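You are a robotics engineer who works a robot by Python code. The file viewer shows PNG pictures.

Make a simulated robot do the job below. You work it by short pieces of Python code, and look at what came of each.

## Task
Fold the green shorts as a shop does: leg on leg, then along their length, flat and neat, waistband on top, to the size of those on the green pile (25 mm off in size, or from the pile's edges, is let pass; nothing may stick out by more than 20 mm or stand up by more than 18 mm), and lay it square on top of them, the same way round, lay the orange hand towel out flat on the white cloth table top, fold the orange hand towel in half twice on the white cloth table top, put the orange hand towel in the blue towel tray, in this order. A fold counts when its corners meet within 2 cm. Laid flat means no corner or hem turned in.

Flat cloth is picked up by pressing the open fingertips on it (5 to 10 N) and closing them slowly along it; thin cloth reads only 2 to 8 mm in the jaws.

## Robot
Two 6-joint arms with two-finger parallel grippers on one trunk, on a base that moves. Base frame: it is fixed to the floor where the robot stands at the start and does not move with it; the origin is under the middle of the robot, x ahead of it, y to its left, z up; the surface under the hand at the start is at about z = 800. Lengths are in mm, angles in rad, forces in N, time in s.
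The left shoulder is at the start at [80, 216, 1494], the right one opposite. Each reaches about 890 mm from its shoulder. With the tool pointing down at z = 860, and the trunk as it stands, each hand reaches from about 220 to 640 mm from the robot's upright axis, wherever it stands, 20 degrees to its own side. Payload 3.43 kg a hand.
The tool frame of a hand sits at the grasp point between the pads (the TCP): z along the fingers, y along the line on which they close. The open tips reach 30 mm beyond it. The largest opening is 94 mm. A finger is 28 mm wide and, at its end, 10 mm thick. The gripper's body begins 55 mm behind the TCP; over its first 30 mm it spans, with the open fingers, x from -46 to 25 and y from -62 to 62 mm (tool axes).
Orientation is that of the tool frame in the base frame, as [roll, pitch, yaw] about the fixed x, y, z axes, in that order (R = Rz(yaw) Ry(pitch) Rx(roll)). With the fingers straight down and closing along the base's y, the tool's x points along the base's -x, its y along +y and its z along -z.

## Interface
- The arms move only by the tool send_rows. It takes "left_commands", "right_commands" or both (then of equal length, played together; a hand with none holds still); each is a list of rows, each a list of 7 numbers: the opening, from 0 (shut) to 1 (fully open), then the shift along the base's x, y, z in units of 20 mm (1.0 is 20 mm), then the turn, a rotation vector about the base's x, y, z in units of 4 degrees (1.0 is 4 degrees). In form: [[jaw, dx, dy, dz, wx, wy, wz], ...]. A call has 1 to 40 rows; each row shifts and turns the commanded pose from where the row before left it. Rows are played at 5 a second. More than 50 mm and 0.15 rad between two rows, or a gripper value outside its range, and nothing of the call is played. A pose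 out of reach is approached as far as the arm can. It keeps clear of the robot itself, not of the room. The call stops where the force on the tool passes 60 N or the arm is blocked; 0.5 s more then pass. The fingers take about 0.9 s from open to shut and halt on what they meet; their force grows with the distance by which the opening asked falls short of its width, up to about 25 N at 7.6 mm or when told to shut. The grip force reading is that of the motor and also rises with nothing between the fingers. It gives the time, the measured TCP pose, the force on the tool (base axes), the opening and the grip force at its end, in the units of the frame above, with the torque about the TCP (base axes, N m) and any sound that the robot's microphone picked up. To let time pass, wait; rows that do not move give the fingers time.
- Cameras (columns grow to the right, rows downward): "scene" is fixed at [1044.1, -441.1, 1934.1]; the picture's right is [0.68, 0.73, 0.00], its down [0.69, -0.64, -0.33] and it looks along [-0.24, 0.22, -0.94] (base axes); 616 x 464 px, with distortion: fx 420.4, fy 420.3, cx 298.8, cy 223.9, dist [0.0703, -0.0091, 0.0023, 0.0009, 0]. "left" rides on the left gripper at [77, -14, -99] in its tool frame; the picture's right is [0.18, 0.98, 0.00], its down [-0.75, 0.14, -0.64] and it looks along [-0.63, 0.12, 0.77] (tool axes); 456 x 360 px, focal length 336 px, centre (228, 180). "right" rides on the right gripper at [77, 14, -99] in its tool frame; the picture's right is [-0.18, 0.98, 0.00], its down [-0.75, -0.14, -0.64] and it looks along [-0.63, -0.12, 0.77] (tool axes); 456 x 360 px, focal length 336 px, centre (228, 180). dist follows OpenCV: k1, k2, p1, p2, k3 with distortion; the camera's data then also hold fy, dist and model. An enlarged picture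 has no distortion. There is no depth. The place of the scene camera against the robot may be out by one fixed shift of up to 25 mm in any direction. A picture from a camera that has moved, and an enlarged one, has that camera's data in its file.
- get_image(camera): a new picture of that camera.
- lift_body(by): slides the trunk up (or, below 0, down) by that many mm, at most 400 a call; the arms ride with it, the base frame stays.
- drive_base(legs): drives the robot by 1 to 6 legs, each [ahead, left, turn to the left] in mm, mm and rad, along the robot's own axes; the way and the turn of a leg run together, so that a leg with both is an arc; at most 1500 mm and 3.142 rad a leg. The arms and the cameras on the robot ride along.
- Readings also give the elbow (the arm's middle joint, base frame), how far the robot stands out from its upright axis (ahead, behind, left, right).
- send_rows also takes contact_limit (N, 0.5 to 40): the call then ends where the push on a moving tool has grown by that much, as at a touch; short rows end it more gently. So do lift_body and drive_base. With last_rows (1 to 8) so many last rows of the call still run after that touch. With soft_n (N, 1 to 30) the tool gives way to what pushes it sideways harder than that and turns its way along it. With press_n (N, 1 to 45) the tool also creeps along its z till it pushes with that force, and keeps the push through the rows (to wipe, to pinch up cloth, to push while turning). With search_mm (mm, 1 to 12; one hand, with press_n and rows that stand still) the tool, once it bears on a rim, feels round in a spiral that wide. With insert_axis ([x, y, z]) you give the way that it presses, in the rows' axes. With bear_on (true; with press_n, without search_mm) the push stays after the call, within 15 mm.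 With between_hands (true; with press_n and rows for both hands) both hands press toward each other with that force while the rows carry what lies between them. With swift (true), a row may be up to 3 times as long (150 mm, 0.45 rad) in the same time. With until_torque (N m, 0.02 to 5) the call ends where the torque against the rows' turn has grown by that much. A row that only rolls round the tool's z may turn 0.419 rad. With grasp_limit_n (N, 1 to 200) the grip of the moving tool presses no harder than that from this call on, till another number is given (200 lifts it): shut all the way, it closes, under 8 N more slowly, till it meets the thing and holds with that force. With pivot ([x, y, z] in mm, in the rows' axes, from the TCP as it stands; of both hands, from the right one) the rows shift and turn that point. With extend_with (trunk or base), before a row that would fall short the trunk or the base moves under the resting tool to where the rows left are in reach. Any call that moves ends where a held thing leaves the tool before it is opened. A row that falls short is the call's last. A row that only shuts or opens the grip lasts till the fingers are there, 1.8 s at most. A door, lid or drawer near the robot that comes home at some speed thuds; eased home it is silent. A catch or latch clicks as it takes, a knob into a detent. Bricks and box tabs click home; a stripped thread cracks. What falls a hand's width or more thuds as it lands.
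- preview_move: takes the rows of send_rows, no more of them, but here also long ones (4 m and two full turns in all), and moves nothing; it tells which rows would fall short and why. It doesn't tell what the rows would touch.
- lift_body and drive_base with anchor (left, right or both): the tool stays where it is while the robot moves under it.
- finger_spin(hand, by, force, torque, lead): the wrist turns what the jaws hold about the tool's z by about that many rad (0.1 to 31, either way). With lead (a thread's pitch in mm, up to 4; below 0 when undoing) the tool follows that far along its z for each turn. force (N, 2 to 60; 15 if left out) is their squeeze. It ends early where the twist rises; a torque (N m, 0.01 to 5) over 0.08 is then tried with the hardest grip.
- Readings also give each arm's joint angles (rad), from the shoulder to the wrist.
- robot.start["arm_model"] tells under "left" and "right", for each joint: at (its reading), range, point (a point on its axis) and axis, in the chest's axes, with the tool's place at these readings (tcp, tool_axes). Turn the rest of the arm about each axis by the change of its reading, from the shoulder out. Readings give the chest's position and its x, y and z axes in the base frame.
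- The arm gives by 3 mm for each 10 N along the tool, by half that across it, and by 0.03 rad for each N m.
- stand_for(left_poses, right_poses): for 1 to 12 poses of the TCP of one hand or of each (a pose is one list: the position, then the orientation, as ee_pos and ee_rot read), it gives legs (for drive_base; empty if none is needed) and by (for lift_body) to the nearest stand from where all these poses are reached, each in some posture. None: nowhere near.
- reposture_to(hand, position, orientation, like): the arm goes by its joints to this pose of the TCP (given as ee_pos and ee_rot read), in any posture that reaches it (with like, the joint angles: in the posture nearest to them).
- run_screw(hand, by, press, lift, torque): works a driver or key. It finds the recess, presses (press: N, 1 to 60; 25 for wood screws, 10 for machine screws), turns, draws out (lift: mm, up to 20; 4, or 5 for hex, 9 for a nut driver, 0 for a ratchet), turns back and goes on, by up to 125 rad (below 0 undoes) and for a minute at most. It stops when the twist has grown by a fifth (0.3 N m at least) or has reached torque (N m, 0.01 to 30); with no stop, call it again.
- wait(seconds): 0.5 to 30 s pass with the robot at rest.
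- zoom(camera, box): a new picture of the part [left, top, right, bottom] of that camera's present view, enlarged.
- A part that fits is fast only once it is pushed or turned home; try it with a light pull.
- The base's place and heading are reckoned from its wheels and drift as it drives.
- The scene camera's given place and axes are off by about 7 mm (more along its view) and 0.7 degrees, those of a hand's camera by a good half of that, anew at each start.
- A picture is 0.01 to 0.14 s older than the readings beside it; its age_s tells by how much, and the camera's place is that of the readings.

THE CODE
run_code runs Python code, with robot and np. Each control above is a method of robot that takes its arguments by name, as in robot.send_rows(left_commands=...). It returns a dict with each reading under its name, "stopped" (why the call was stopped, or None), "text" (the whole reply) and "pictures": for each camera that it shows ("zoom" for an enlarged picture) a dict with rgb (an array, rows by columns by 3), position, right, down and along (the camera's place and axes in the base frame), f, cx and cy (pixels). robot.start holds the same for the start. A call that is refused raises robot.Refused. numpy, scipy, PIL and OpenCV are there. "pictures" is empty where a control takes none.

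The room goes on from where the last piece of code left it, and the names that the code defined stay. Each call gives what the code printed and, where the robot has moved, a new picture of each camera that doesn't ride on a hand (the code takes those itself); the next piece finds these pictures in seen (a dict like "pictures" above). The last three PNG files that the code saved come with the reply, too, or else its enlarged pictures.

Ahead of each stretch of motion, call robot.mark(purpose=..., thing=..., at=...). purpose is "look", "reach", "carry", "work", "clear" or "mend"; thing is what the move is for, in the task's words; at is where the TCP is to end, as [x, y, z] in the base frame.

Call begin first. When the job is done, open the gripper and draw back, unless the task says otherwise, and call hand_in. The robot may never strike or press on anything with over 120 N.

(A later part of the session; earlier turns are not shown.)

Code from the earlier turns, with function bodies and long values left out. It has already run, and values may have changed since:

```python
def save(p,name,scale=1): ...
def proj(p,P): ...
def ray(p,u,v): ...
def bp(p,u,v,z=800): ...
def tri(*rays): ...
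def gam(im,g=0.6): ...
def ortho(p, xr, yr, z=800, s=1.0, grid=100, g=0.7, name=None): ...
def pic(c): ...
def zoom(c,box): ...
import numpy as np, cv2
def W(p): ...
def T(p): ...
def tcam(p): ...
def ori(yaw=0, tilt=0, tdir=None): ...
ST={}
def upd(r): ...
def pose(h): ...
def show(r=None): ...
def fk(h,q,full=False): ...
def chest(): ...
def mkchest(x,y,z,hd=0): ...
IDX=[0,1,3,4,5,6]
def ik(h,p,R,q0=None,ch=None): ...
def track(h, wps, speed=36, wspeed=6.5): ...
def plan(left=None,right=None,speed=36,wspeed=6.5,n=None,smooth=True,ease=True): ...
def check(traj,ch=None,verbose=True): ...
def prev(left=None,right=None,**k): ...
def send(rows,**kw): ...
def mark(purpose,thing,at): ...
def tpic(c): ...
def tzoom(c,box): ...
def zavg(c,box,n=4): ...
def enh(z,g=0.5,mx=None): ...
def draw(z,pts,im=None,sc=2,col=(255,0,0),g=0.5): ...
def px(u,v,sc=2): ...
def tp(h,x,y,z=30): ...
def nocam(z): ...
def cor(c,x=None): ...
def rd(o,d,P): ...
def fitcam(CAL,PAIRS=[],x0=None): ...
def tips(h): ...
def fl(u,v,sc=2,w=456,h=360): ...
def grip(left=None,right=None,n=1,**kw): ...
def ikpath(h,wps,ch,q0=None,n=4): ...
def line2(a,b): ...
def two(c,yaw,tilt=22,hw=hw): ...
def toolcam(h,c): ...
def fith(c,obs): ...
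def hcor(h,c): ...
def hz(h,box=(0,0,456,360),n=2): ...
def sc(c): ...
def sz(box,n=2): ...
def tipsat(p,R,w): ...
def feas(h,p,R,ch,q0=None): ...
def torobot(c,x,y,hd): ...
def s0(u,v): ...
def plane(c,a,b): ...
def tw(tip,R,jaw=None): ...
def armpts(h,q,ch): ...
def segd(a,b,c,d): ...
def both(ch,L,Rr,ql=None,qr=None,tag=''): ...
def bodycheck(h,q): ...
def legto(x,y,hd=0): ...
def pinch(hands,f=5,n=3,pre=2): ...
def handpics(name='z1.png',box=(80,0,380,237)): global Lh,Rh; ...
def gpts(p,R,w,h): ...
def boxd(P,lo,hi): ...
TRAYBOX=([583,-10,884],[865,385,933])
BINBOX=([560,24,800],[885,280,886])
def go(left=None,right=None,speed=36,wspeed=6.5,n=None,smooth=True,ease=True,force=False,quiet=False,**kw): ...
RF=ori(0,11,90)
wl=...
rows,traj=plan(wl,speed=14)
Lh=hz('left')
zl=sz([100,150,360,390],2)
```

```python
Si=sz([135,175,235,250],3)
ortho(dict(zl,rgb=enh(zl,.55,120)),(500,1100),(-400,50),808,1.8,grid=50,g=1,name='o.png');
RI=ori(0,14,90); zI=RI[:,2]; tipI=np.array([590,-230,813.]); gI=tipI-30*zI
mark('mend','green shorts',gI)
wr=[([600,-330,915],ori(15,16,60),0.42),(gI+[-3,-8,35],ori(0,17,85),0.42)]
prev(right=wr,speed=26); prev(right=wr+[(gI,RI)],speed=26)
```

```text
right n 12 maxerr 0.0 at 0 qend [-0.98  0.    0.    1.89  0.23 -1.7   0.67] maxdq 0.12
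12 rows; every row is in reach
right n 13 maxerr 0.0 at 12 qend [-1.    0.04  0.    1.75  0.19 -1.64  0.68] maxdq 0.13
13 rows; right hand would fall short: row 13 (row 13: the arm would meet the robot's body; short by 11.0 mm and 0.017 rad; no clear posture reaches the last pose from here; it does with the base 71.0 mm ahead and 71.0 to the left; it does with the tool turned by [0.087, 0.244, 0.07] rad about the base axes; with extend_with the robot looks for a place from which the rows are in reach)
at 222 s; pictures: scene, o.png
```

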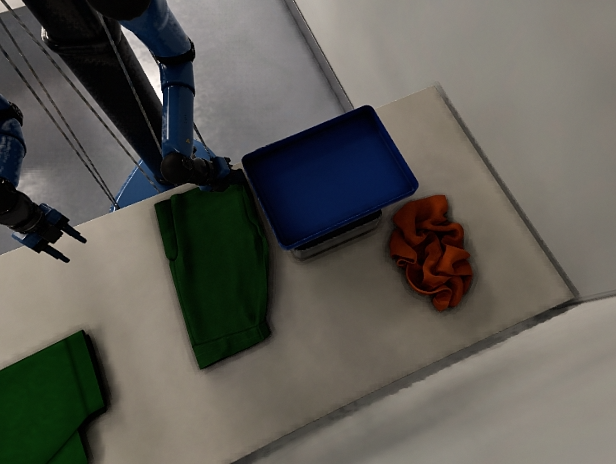

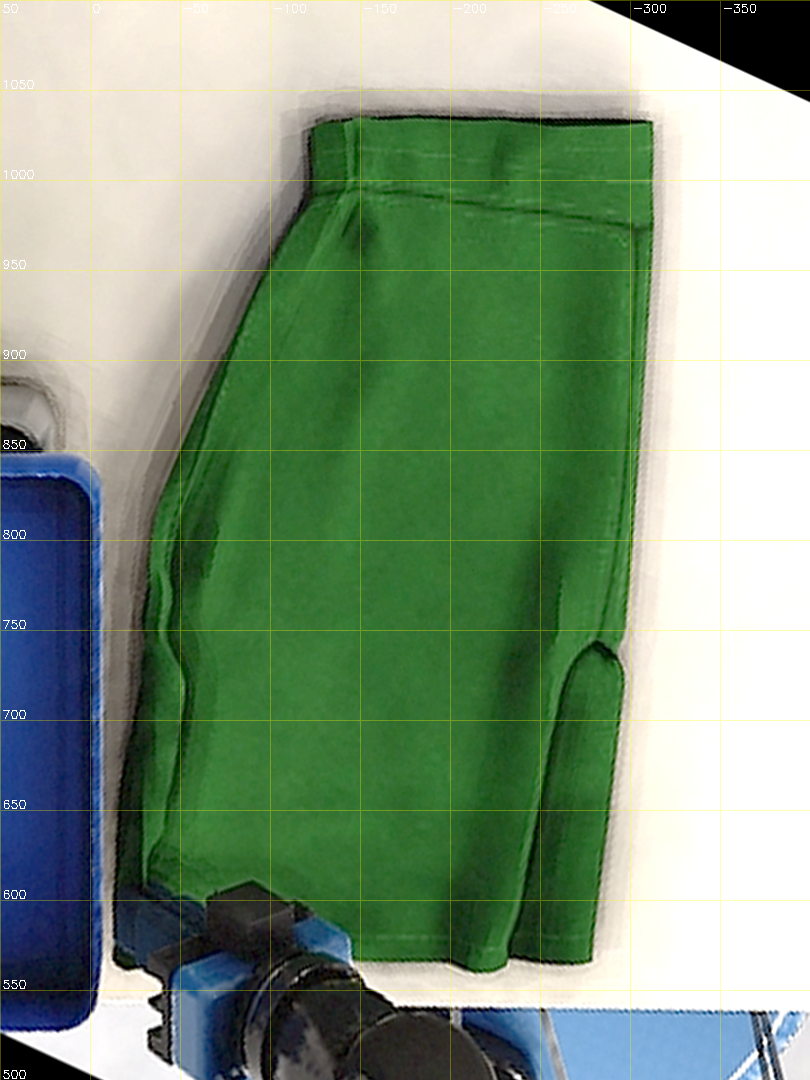

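```python
for x,y,R_ in[(605,-222,ori(-10,20,100)),(605,-222,ori(-10,22,120)),(625,-226,ori(-10,16,95)),(625,-226,ori(-10,20,110))]:
    rows,traj=plan(right=[([610,-330,915],ori(15,16,70),0.42),tw([x,y-8,850],R_),tw([x,y,814],R_)],speed=26)
    print(x,robot.preview_move(**rows)['text'][:130])
```

```text
605 every row is in reach
605 every row is in reach
625 every row is in reach
625 every row is in reach
at 222 s; pictures: scene
```

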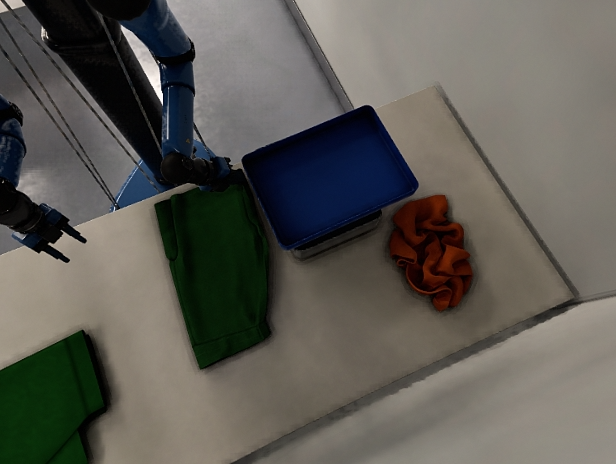

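```python
RI=ori(-11,16,92); zI=RI[:,2]; tipI=np.array([613,-228,815.]); gI=tipI-30*zI
mark('mend','green shorts',gI)
go(right=[([612,-330,915],ori(12,16,70),0.42),(gI+[0,-8,35],RI),(gI+[0,-2,12],RI)],speed=26)
Rh=hz('right',(80,0,380,237)); save(draw(Rh,tipsat(gI,RI,40))[::-1,::-1],'z1.png')
```

```text
left [603.6 -42.1 847.6] z [-0.   0.6 -0.8] yaw -0.2 w 4.4 gf 8.2 F [ 1.  -1.5  0.3] q [-0.002, -0.531, 0.0, 2.138, -0.614, -1.812, 0.262]
right [ 612.9 -240.4  854.2] z [-0.01  0.27 -0.96] yaw -11.4 w 40.2 gf 0.1 F [ 1.3  0.3 -0.1] q [-0.948, 0.086, 0.0, 1.731, 0.232, -1.67, 0.827]
base [ 294. -279.] -20.0 chest z 1368.9 t 225.4
at 225 s; pictures: scene, z1.png
```

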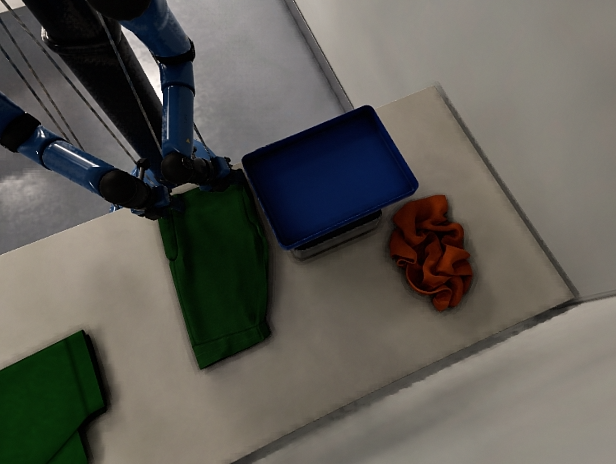

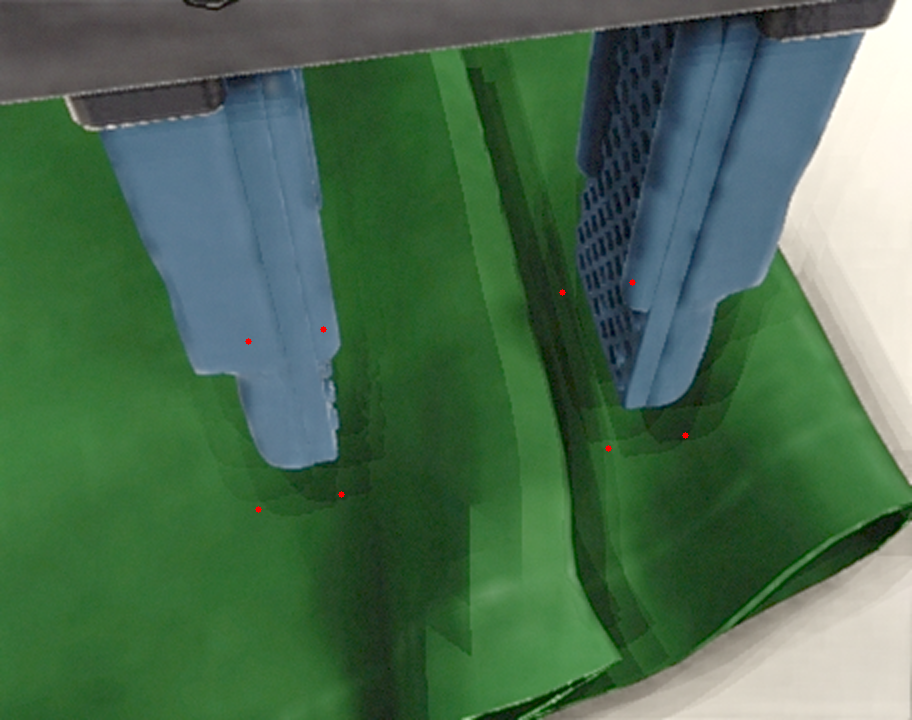

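```python
go(right=[(gI+[0,-1,0],RI)],speed=6,ease=False,quiet=True)
grip(right=0,n=2)
handpics()
```

```text
left [603.4 -42.  847.6] z [-0.   0.6 -0.8] yaw -0.2 w 4.4 gf 7.6 F [ 0.7 -0.1 -1. ] q [-0.002, -0.529, 0.0, 2.138, -0.614, -1.812, 0.262]
right [ 615.3 -236.1  846.4] z [-0.01  0.28 -0.96] yaw -11.4 w 2.9 gf 7.6 F [ 0.8 -0.7  1.3] q [-0.951, 0.086, 0.0, 1.702, 0.237, -1.634, 0.82]
base [ 294. -279.] -20.0 chest z 1368.8 t 231.9
at 232 s; pictures: scene, z1.png
```

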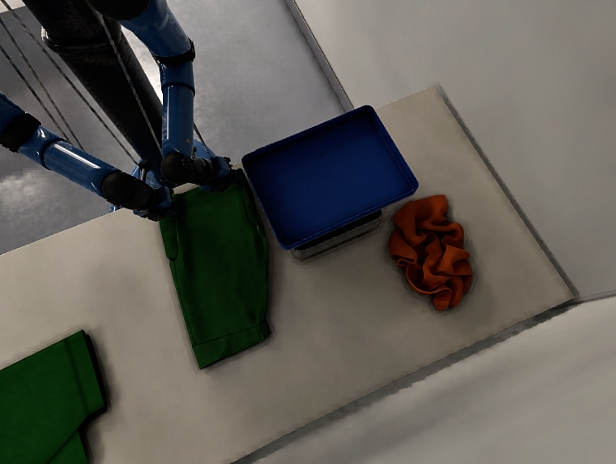

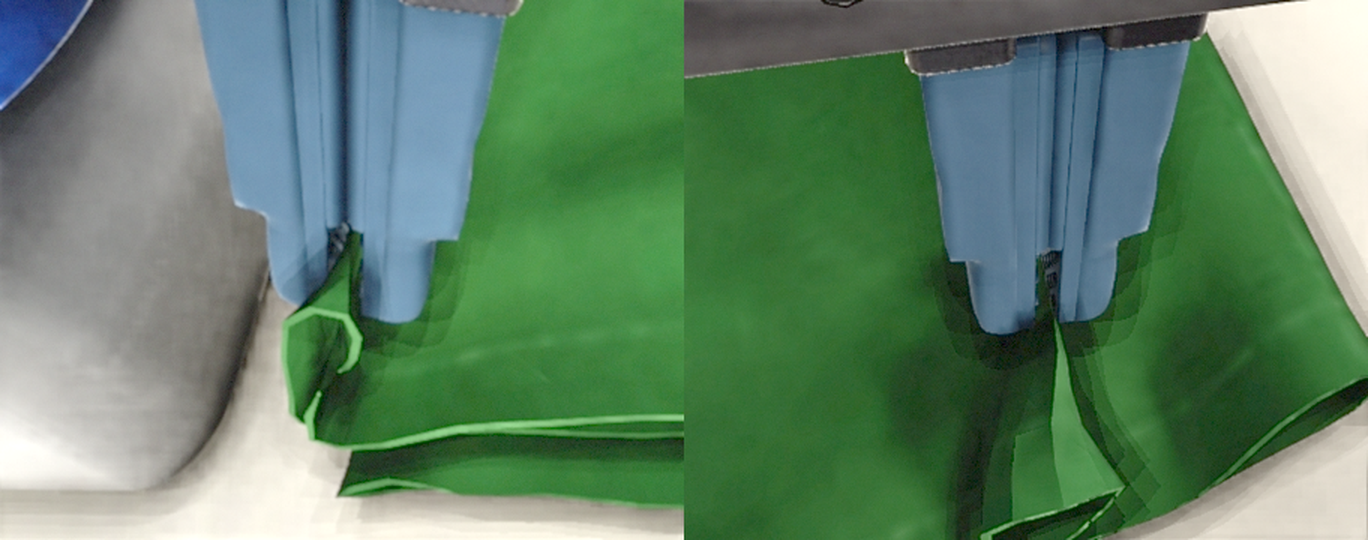

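```python
wl=[tw([603,-26,850],ori(0,33,90)),tw([601,-50,852],ori(-3,22,90)),tw([600,-54,826],ori(-4,17,90))]
wr=[tw([612,-236,850],ori(-11,20,92)),tw([609,-268,850],ori(-10,30,88)),tw([608,-272,826],ori(-9,33,86))]
rows,traj=plan(wl,wr,speed=14)
print([round(boxd(gpts(p,R,22,'left'),*TRAYBOX)) for p,R in zip(*traj['left'])])
mark('mend','green shorts',wr[-1][0])
go(wl,wr,speed=14)
handpics(box=(0,0,456,360))
zl=sz([100,150,360,390],2); save(enh(zl,.55,120),'z2.png',2)
```

```text
[15, 15, 15, 7, 7, 13, 19, 17, 10, 9]
left [602.  -64.1 856.1] z [-0.    0.29 -0.96] yaw -4.3 w 3.9 gf 8.0 F [-1.  -0.5 -0.3] q [0.239, -0.56, 0.0, 2.276, -0.298, -1.745, -0.005]
right [ 603.9 -287.3  849.1] z [ 0.04  0.55 -0.84] yaw -10.0 w 2.5 gf 6.5 F [0.3 1.5 0.5] q [-0.709, -0.103, 0.0, 1.841, 0.524, -1.485, 0.538]
base [ 294. -279.] -20.0 chest z 1368.9 t 234.2
at 234 s; pictures: scene, z1.png, z2.png
```

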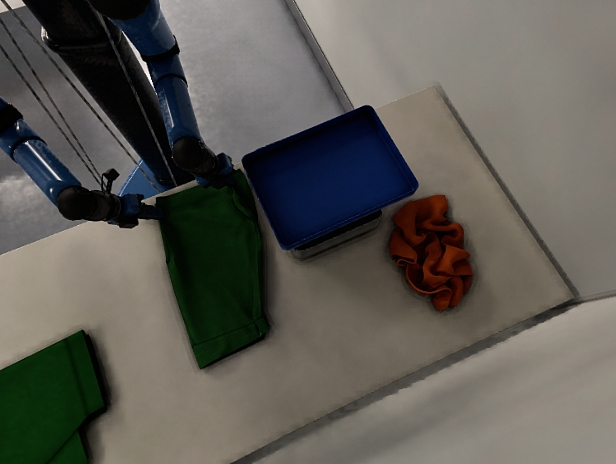

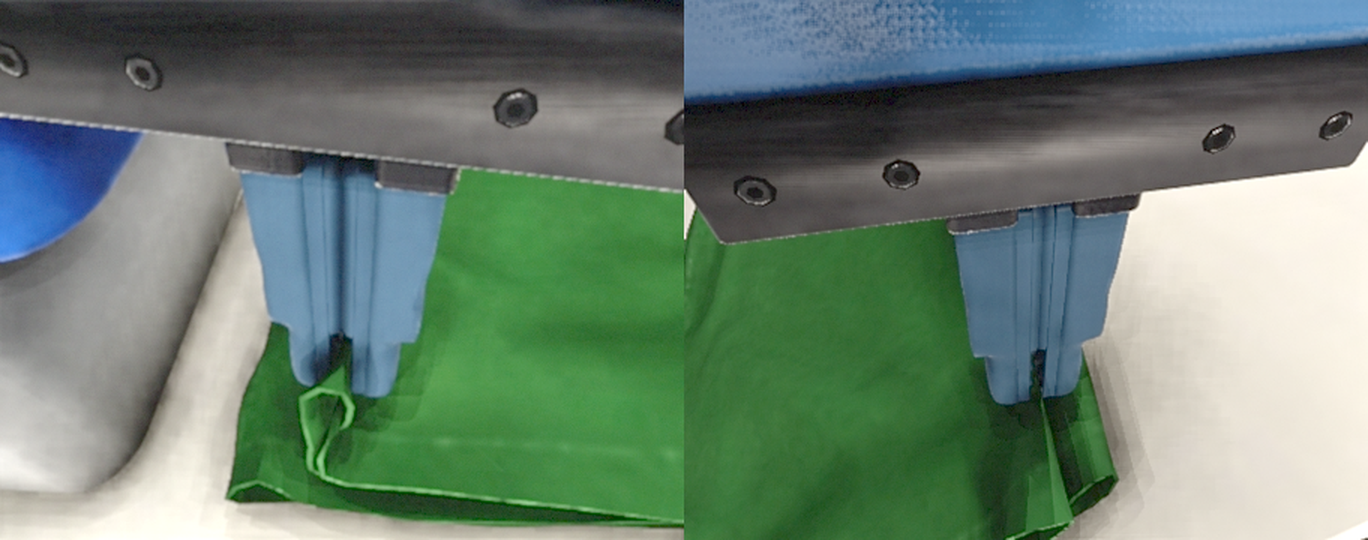

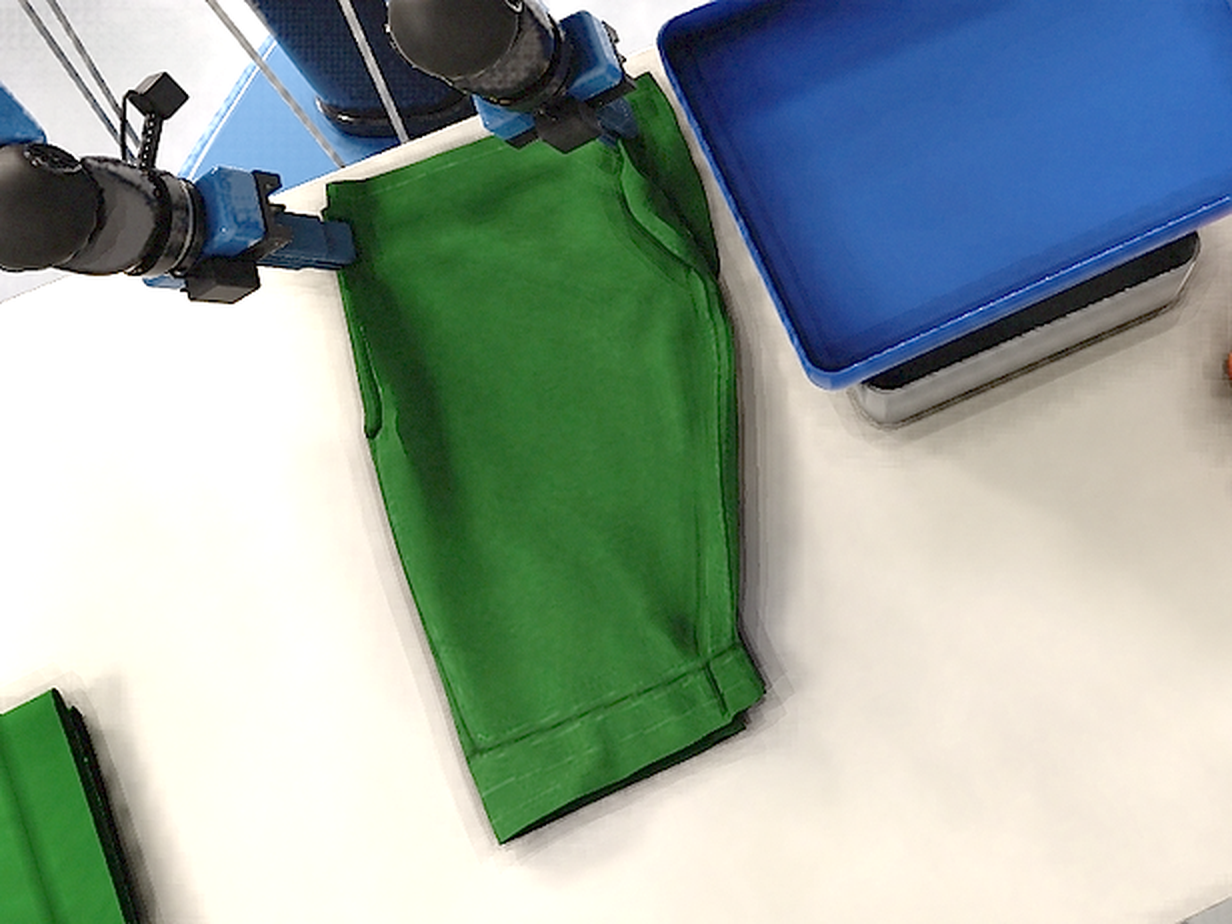

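```python
pl,Rl=pose('left')
RS=ori(-4,35,90)
wl=[(pl+[0,3,0],ori(-4,20,90),0.12),(pl+[0,3,0],ori(-4,21,90),0.22),tw([602,-58,870],ori(-4,26,90),0.15),tw([604,-85,865],ori(-4,30,90),0.0)]
rows,traj=plan(wl,speed=16)
print([round(boxd(gpts(p,R,22,'left'),*TRAYBOX)) for p,R in zip(*traj['left'])])
mark('mend','green shorts',tw([604,-25,815],RS)[0])
go(wl,speed=16)
Lh=hz('left'); save(enh(Lh,.55)[::-1,::-1],'z1.png',2)
zl=sz([140,150,300,270],2); save(enh(zl,.55,120),'z2.png',2)
```

```text
[9, 10, 15, 26, 30, 38, 50, 57]
left n 7 maxerr 6.4 at 7 qend [-0.19 -0.49  0.    2.29 -0.49 -2.01  0.3 ] maxdq 0.09
Traceback (most recent call last):
  File "code90", line 8, in <module>
    go(wl,speed=16)
    ~~^^^^^^^^^^^^^
  File "code73", line 7, in go
    check(traj); raise RuntimeError('nothing moved: '+t[:700])
                 ^^^^^^^^^^^^^^^^^^^^^^^^^^^^^^^^^^^^^^^^^^^^^
RuntimeError: nothing moved: left hand would fall short: row 7 (row 7: joint 5 at its end (1 is at the shoulder); short by 8.0 mm and 0.017 rad; the last pose is in reach with the trunk moved by 50.0 mm; with extend_with the robot looks for a place from which the rows are in reach)
at 234 s; pictures: scene
```

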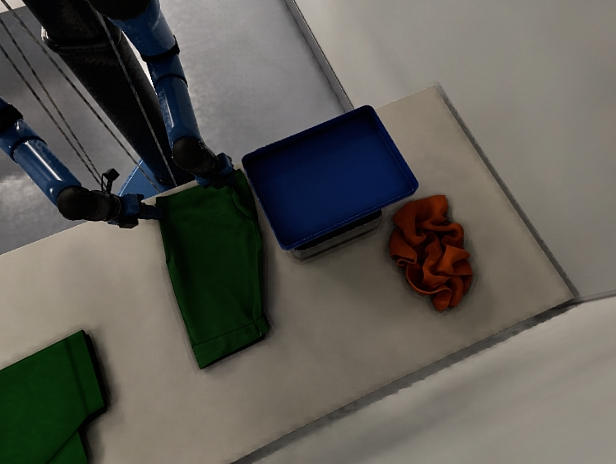

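```python
wl=[(pl+[0,3,0],ori(-4,20,90),0.12),(pl+[0,3,0],ori(-4,21,90),0.22),tw([602,-58,865],ori(-4,22,88),0.2),tw([604,-88,860],ori(-4,18,82),0.0)]
go(wl,speed=14)
Lh=hz('left'); save(enh(Lh,.55)[::-1,::-1],'z1.png',2)
zl=sz([140,150,300,270],2); save(enh(zl,.55,120),'z2.png',2)
```

```text
left [599.7 -95.2 888.1] z [ 0.05  0.31 -0.95] yaw -3.7 w 0.0 gf 19.6 F [-0.4 -0.7  0.6] q [0.003, -0.564, 0.0, 2.377, -0.323, -1.861, 0.195]
right [ 604.1 -287.4  849.1] z [ 0.04  0.55 -0.84] yaw -10.0 w 2.5 gf 6.3 F [0.9 0.  0.1] q [-0.709, -0.103, 0.0, 1.841, 0.522, -1.485, 0.539]
base [ 294. -279.] -20.0 chest z 1368.8 t 236.0
at 236 s; pictures: scene, z1.png, z2.png
```

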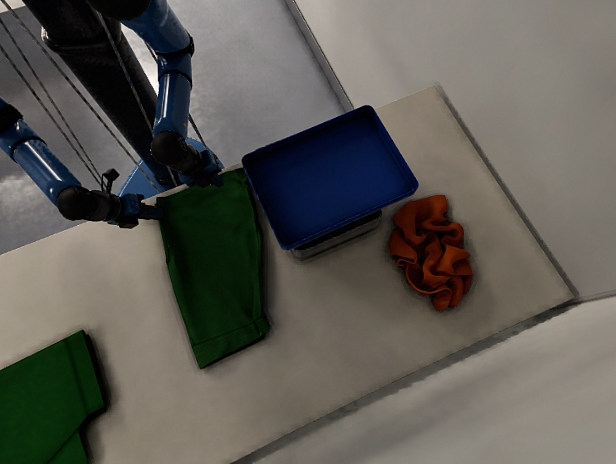

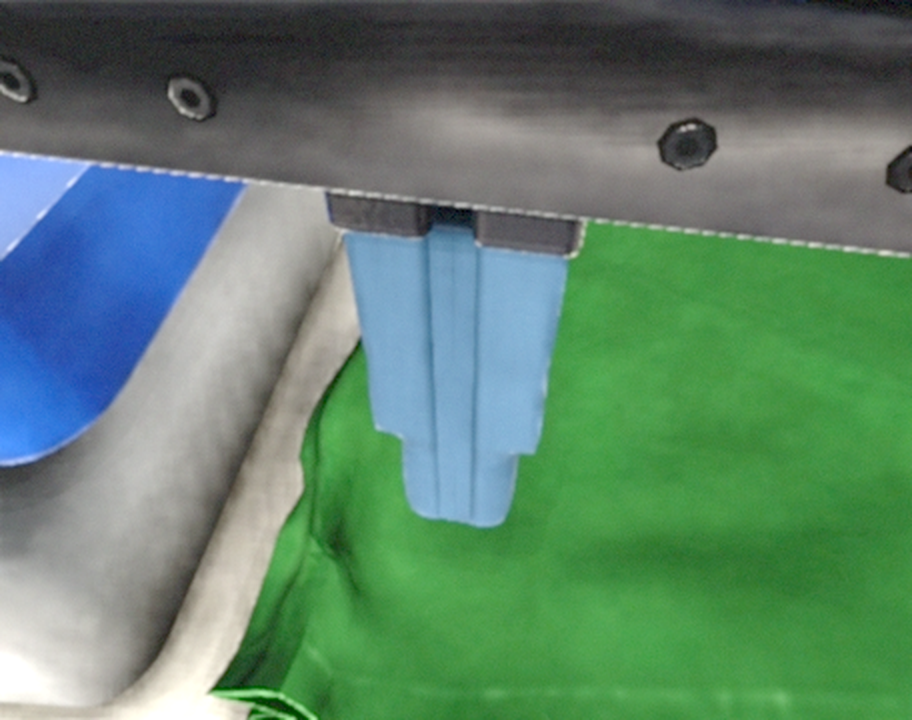

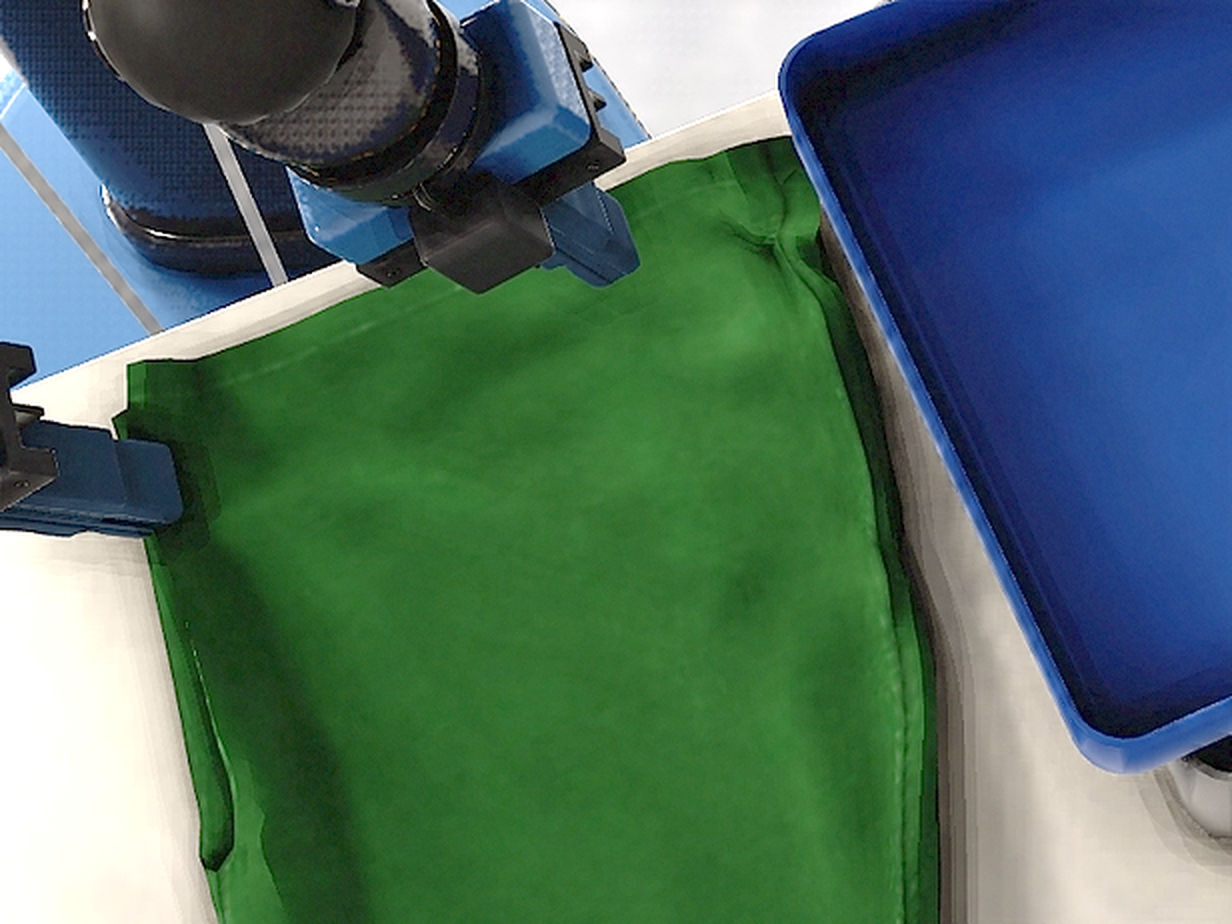

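```python
pr,Rr=pose('right')
mark('clear','green shorts',[640,-420,940])
go(right=[(pr+[6,-3,-3],None,0),(pr+[6,-3,-3],None,0.22),(pr+[6,-3,-3],None,0.22)],n=3,ease=False,quiet=True)
mark('reach','green shorts',[1015,-217,835])
wr=[(pr+[6,-30,40],None,0.3),([650,-440,945],ori(45,20,30),0.5)]
wl=[([760,-120,945],ori(35,12,30),0.4),([1000,-150,930],ori(88,8,0),0.65)]
go(wl,wr,speed=32)
zl=sz([100,150,360,390],3); save(enh(zl,.55,120),'z2.png',2)
ortho(dict(zl,rgb=enh(zl,.55,120)),(500,1100),(-400,50),808,1.8,grid=50,g=1,name='o.png');
handpics(box=(0,0,456,360))
```

```text
left [1000.2 -149.8  927.7] z [ 0.14  0.   -0.99] yaw 87.7 w 61.0 gf 0.0 F [-0.  -0.5 -0.8] q [0.269, 0.524, 0.0, 1.346, -0.012, -1.73, 1.614]
right [ 649.5 -439.3  944. ] z [ 0.3   0.17 -0.94] yaw 44.2 w 46.5 gf 0.1 F [ 0.6 -0.1  1. ] q [-0.473, -0.096, 0.0, 2.211, 0.143, -1.789, -0.611]
base [ 294. -279.] -20.0 chest z 1368.8 t 241.0
at 241 s; pictures: scene, z2.png, o.png, z1.png
```

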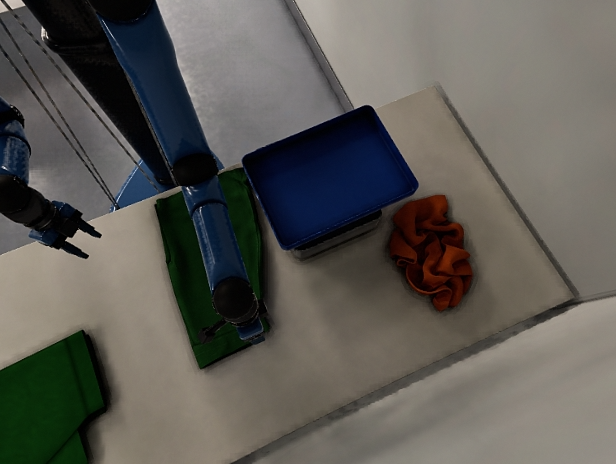

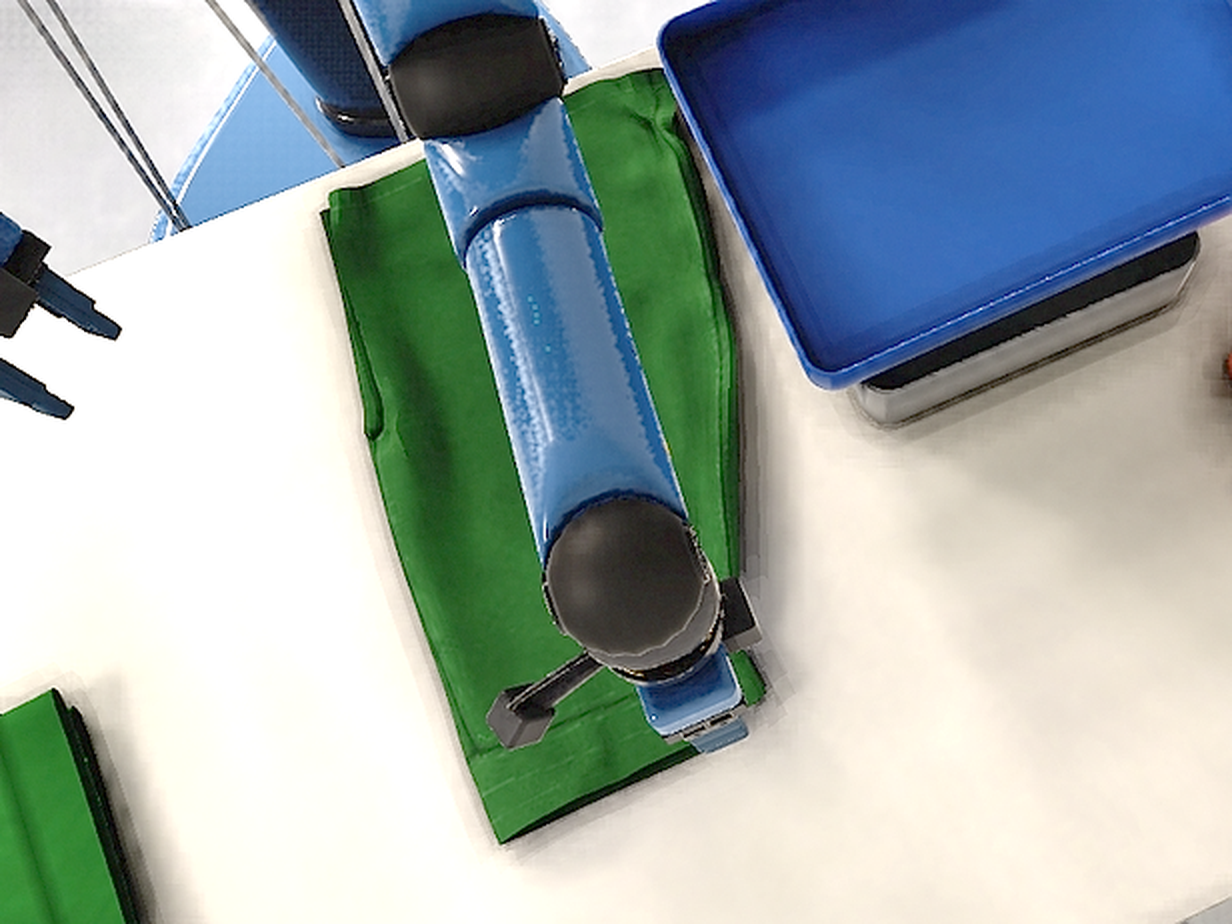

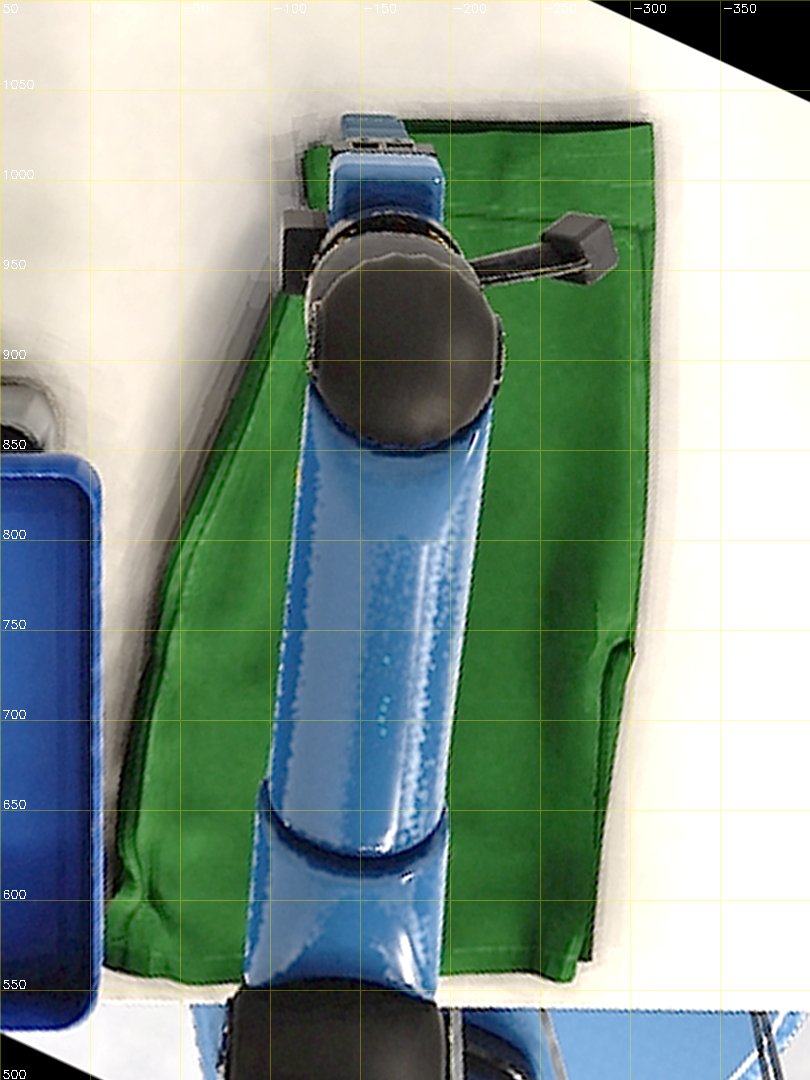

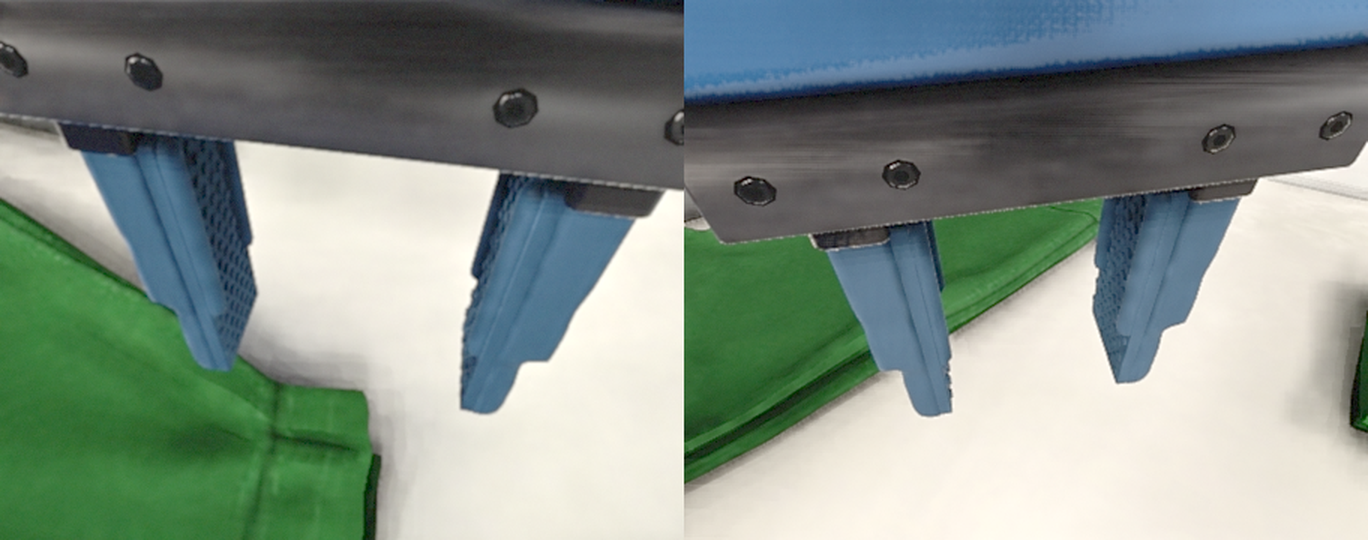

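```python
RV=ori(87.5,0)
c2=mkchest(170,-279,1368,-20)
for ch_,w in [(chest(),tw([1013,-215,802],RV)),(chest(),tw([835,-208,990],ori(87.5,28,-2))),(c2,tw([600,-198,915],ori(87.5,42,-2))),(c2,tw([548,-196,828],ori(87.5,48,-2)))]: 
    e,q=feas('left',w[0],w[1],ch_,ST['left_joint angles']); print(round(e),q[IDX].round(2),bodycheck('left',q)[:150])
gV=tw([1012,-215,803],RV)[0]
mark('reach','green shorts',gV)
go([(gV+[0,0,45],RV,0.56),(gV+[0,0,22],RV,0.56)],speed=26)
Lh=hz('left',(80,0,380,237)); save(draw(Lh,tipsat(gV,RV,52))[::-1,::-1],'z1.png')
```

```text
0 [ 0.16  0.73  0.68  0.   -1.41  1.72] every row is in reach
0 [ 0.01  0.01  2.32 -0.15 -1.85  1.79] every row is in reach
0 [-0.27 -0.57  2.4  -0.41 -1.22  2.17] every row is in reach
0 [-0.66 -0.7   2.13 -0.8  -1.03  2.82] every row is in reach
left [1013.  -214.1  853.5] z [-0. -0. -1.] yaw 87.5 w 53.0 gf 0.1 F [ 0.4 -0.7  1.2] q [0.164, 0.703, 0.0, 0.806, 0.002, -1.511, 1.714]
right [ 649.4 -439.   943.9] z [ 0.3   0.17 -0.94] yaw 44.1 w 46.5 gf 0.1 F [-0.5 -0.1 -0.3] q [-0.473, -0.096, 0.0, 2.211, 0.141, -1.789, -0.609]
base [ 294. -279.] -20.0 chest z 1368.9 t 242.6
at 243 s; pictures: scene, z1.png
```

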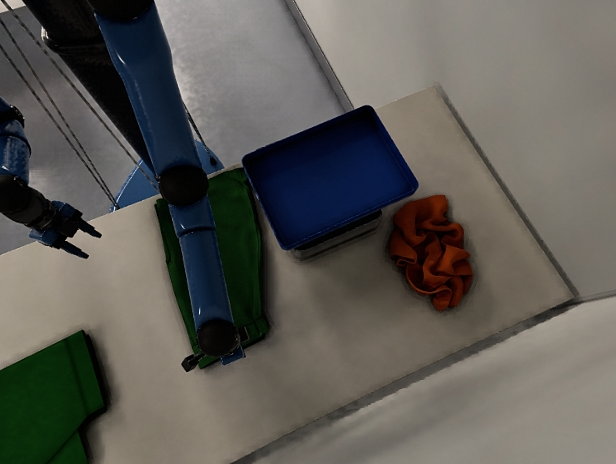

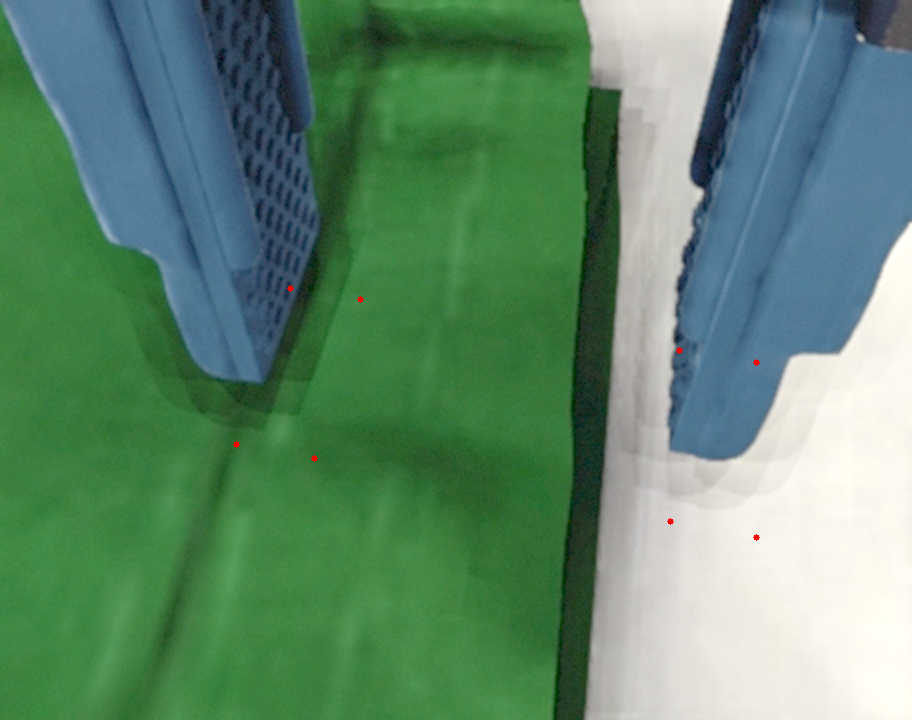

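```python
import inspect
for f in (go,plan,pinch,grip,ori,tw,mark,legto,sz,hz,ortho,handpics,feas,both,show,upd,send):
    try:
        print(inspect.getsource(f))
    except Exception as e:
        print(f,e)
print(pose('left'),pose('right'))
```

```text
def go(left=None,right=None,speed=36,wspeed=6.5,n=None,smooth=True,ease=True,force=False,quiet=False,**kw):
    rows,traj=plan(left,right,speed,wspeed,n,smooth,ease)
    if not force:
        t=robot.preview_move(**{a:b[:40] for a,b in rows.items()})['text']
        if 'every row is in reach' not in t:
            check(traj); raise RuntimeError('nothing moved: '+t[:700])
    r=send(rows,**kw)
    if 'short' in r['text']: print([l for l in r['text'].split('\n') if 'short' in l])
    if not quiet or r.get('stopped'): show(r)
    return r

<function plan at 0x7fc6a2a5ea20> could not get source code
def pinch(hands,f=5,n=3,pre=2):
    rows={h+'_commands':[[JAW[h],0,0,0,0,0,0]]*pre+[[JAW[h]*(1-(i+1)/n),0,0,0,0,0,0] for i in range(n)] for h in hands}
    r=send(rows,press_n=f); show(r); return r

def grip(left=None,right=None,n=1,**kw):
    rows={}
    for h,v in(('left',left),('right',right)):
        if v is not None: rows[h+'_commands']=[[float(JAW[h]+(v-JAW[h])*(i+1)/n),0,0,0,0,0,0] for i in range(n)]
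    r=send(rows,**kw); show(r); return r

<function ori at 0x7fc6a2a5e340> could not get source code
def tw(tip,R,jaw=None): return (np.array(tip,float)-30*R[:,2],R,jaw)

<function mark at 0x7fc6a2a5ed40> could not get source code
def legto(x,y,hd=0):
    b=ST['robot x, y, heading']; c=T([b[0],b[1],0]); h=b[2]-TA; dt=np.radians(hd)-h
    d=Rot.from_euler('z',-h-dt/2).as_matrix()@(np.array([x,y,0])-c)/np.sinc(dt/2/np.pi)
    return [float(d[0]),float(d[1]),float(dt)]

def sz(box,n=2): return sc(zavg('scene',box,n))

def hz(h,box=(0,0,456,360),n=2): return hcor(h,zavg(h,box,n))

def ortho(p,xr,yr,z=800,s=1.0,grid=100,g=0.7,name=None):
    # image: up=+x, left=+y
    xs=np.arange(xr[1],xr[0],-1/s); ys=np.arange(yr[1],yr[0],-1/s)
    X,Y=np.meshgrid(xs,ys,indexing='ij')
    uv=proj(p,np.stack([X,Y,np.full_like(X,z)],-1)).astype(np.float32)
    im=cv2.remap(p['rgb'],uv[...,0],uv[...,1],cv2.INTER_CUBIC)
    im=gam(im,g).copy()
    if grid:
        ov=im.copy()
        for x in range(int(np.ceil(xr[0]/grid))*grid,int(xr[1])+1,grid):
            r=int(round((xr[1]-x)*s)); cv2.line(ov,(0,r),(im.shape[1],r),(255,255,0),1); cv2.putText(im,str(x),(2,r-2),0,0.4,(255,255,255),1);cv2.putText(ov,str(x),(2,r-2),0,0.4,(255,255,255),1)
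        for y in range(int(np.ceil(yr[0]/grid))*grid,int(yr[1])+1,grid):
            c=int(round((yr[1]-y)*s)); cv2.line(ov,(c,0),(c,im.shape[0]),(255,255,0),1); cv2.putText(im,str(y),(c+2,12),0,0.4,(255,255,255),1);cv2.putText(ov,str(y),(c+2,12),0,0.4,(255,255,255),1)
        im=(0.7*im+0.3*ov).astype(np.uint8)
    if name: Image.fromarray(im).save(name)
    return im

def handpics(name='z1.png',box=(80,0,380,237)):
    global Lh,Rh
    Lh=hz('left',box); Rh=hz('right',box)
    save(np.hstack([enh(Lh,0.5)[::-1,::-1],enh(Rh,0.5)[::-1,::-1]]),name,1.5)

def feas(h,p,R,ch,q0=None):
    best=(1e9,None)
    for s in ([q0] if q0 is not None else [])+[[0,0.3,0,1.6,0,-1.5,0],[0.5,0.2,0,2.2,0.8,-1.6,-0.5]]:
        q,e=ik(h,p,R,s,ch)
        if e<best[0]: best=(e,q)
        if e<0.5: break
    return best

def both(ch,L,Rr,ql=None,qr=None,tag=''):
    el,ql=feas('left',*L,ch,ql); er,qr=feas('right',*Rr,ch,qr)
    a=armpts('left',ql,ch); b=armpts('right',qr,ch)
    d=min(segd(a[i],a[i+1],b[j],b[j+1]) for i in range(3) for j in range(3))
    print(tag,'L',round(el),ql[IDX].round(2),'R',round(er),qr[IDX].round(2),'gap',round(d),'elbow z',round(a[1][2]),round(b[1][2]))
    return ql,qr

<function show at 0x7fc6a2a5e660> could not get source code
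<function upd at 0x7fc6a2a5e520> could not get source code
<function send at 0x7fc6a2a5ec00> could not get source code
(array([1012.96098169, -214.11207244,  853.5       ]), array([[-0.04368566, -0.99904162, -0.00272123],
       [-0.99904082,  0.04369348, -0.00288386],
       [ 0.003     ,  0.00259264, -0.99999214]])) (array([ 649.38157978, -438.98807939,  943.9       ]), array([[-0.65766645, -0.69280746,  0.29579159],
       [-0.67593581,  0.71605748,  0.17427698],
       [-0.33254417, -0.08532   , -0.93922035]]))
at 243 s; pictures: none, as the robot has not moved
```

```python
z=sz((0,0,616,464))
save(enh(z,0.8),'z0.png',1.5)
zl=sz((100,120,400,400))
ortho(dict(zl,rgb=enh(zl,0.7)),(450,1200),(-850,100),800,1.0,grid=50,g=1,name='o.png')
Lh=hz('left'); save(enh(Lh,0.5),'z1.png',1.5)
```

```text
at 243 s; pictures: z0.png, o.png, z1.png
```

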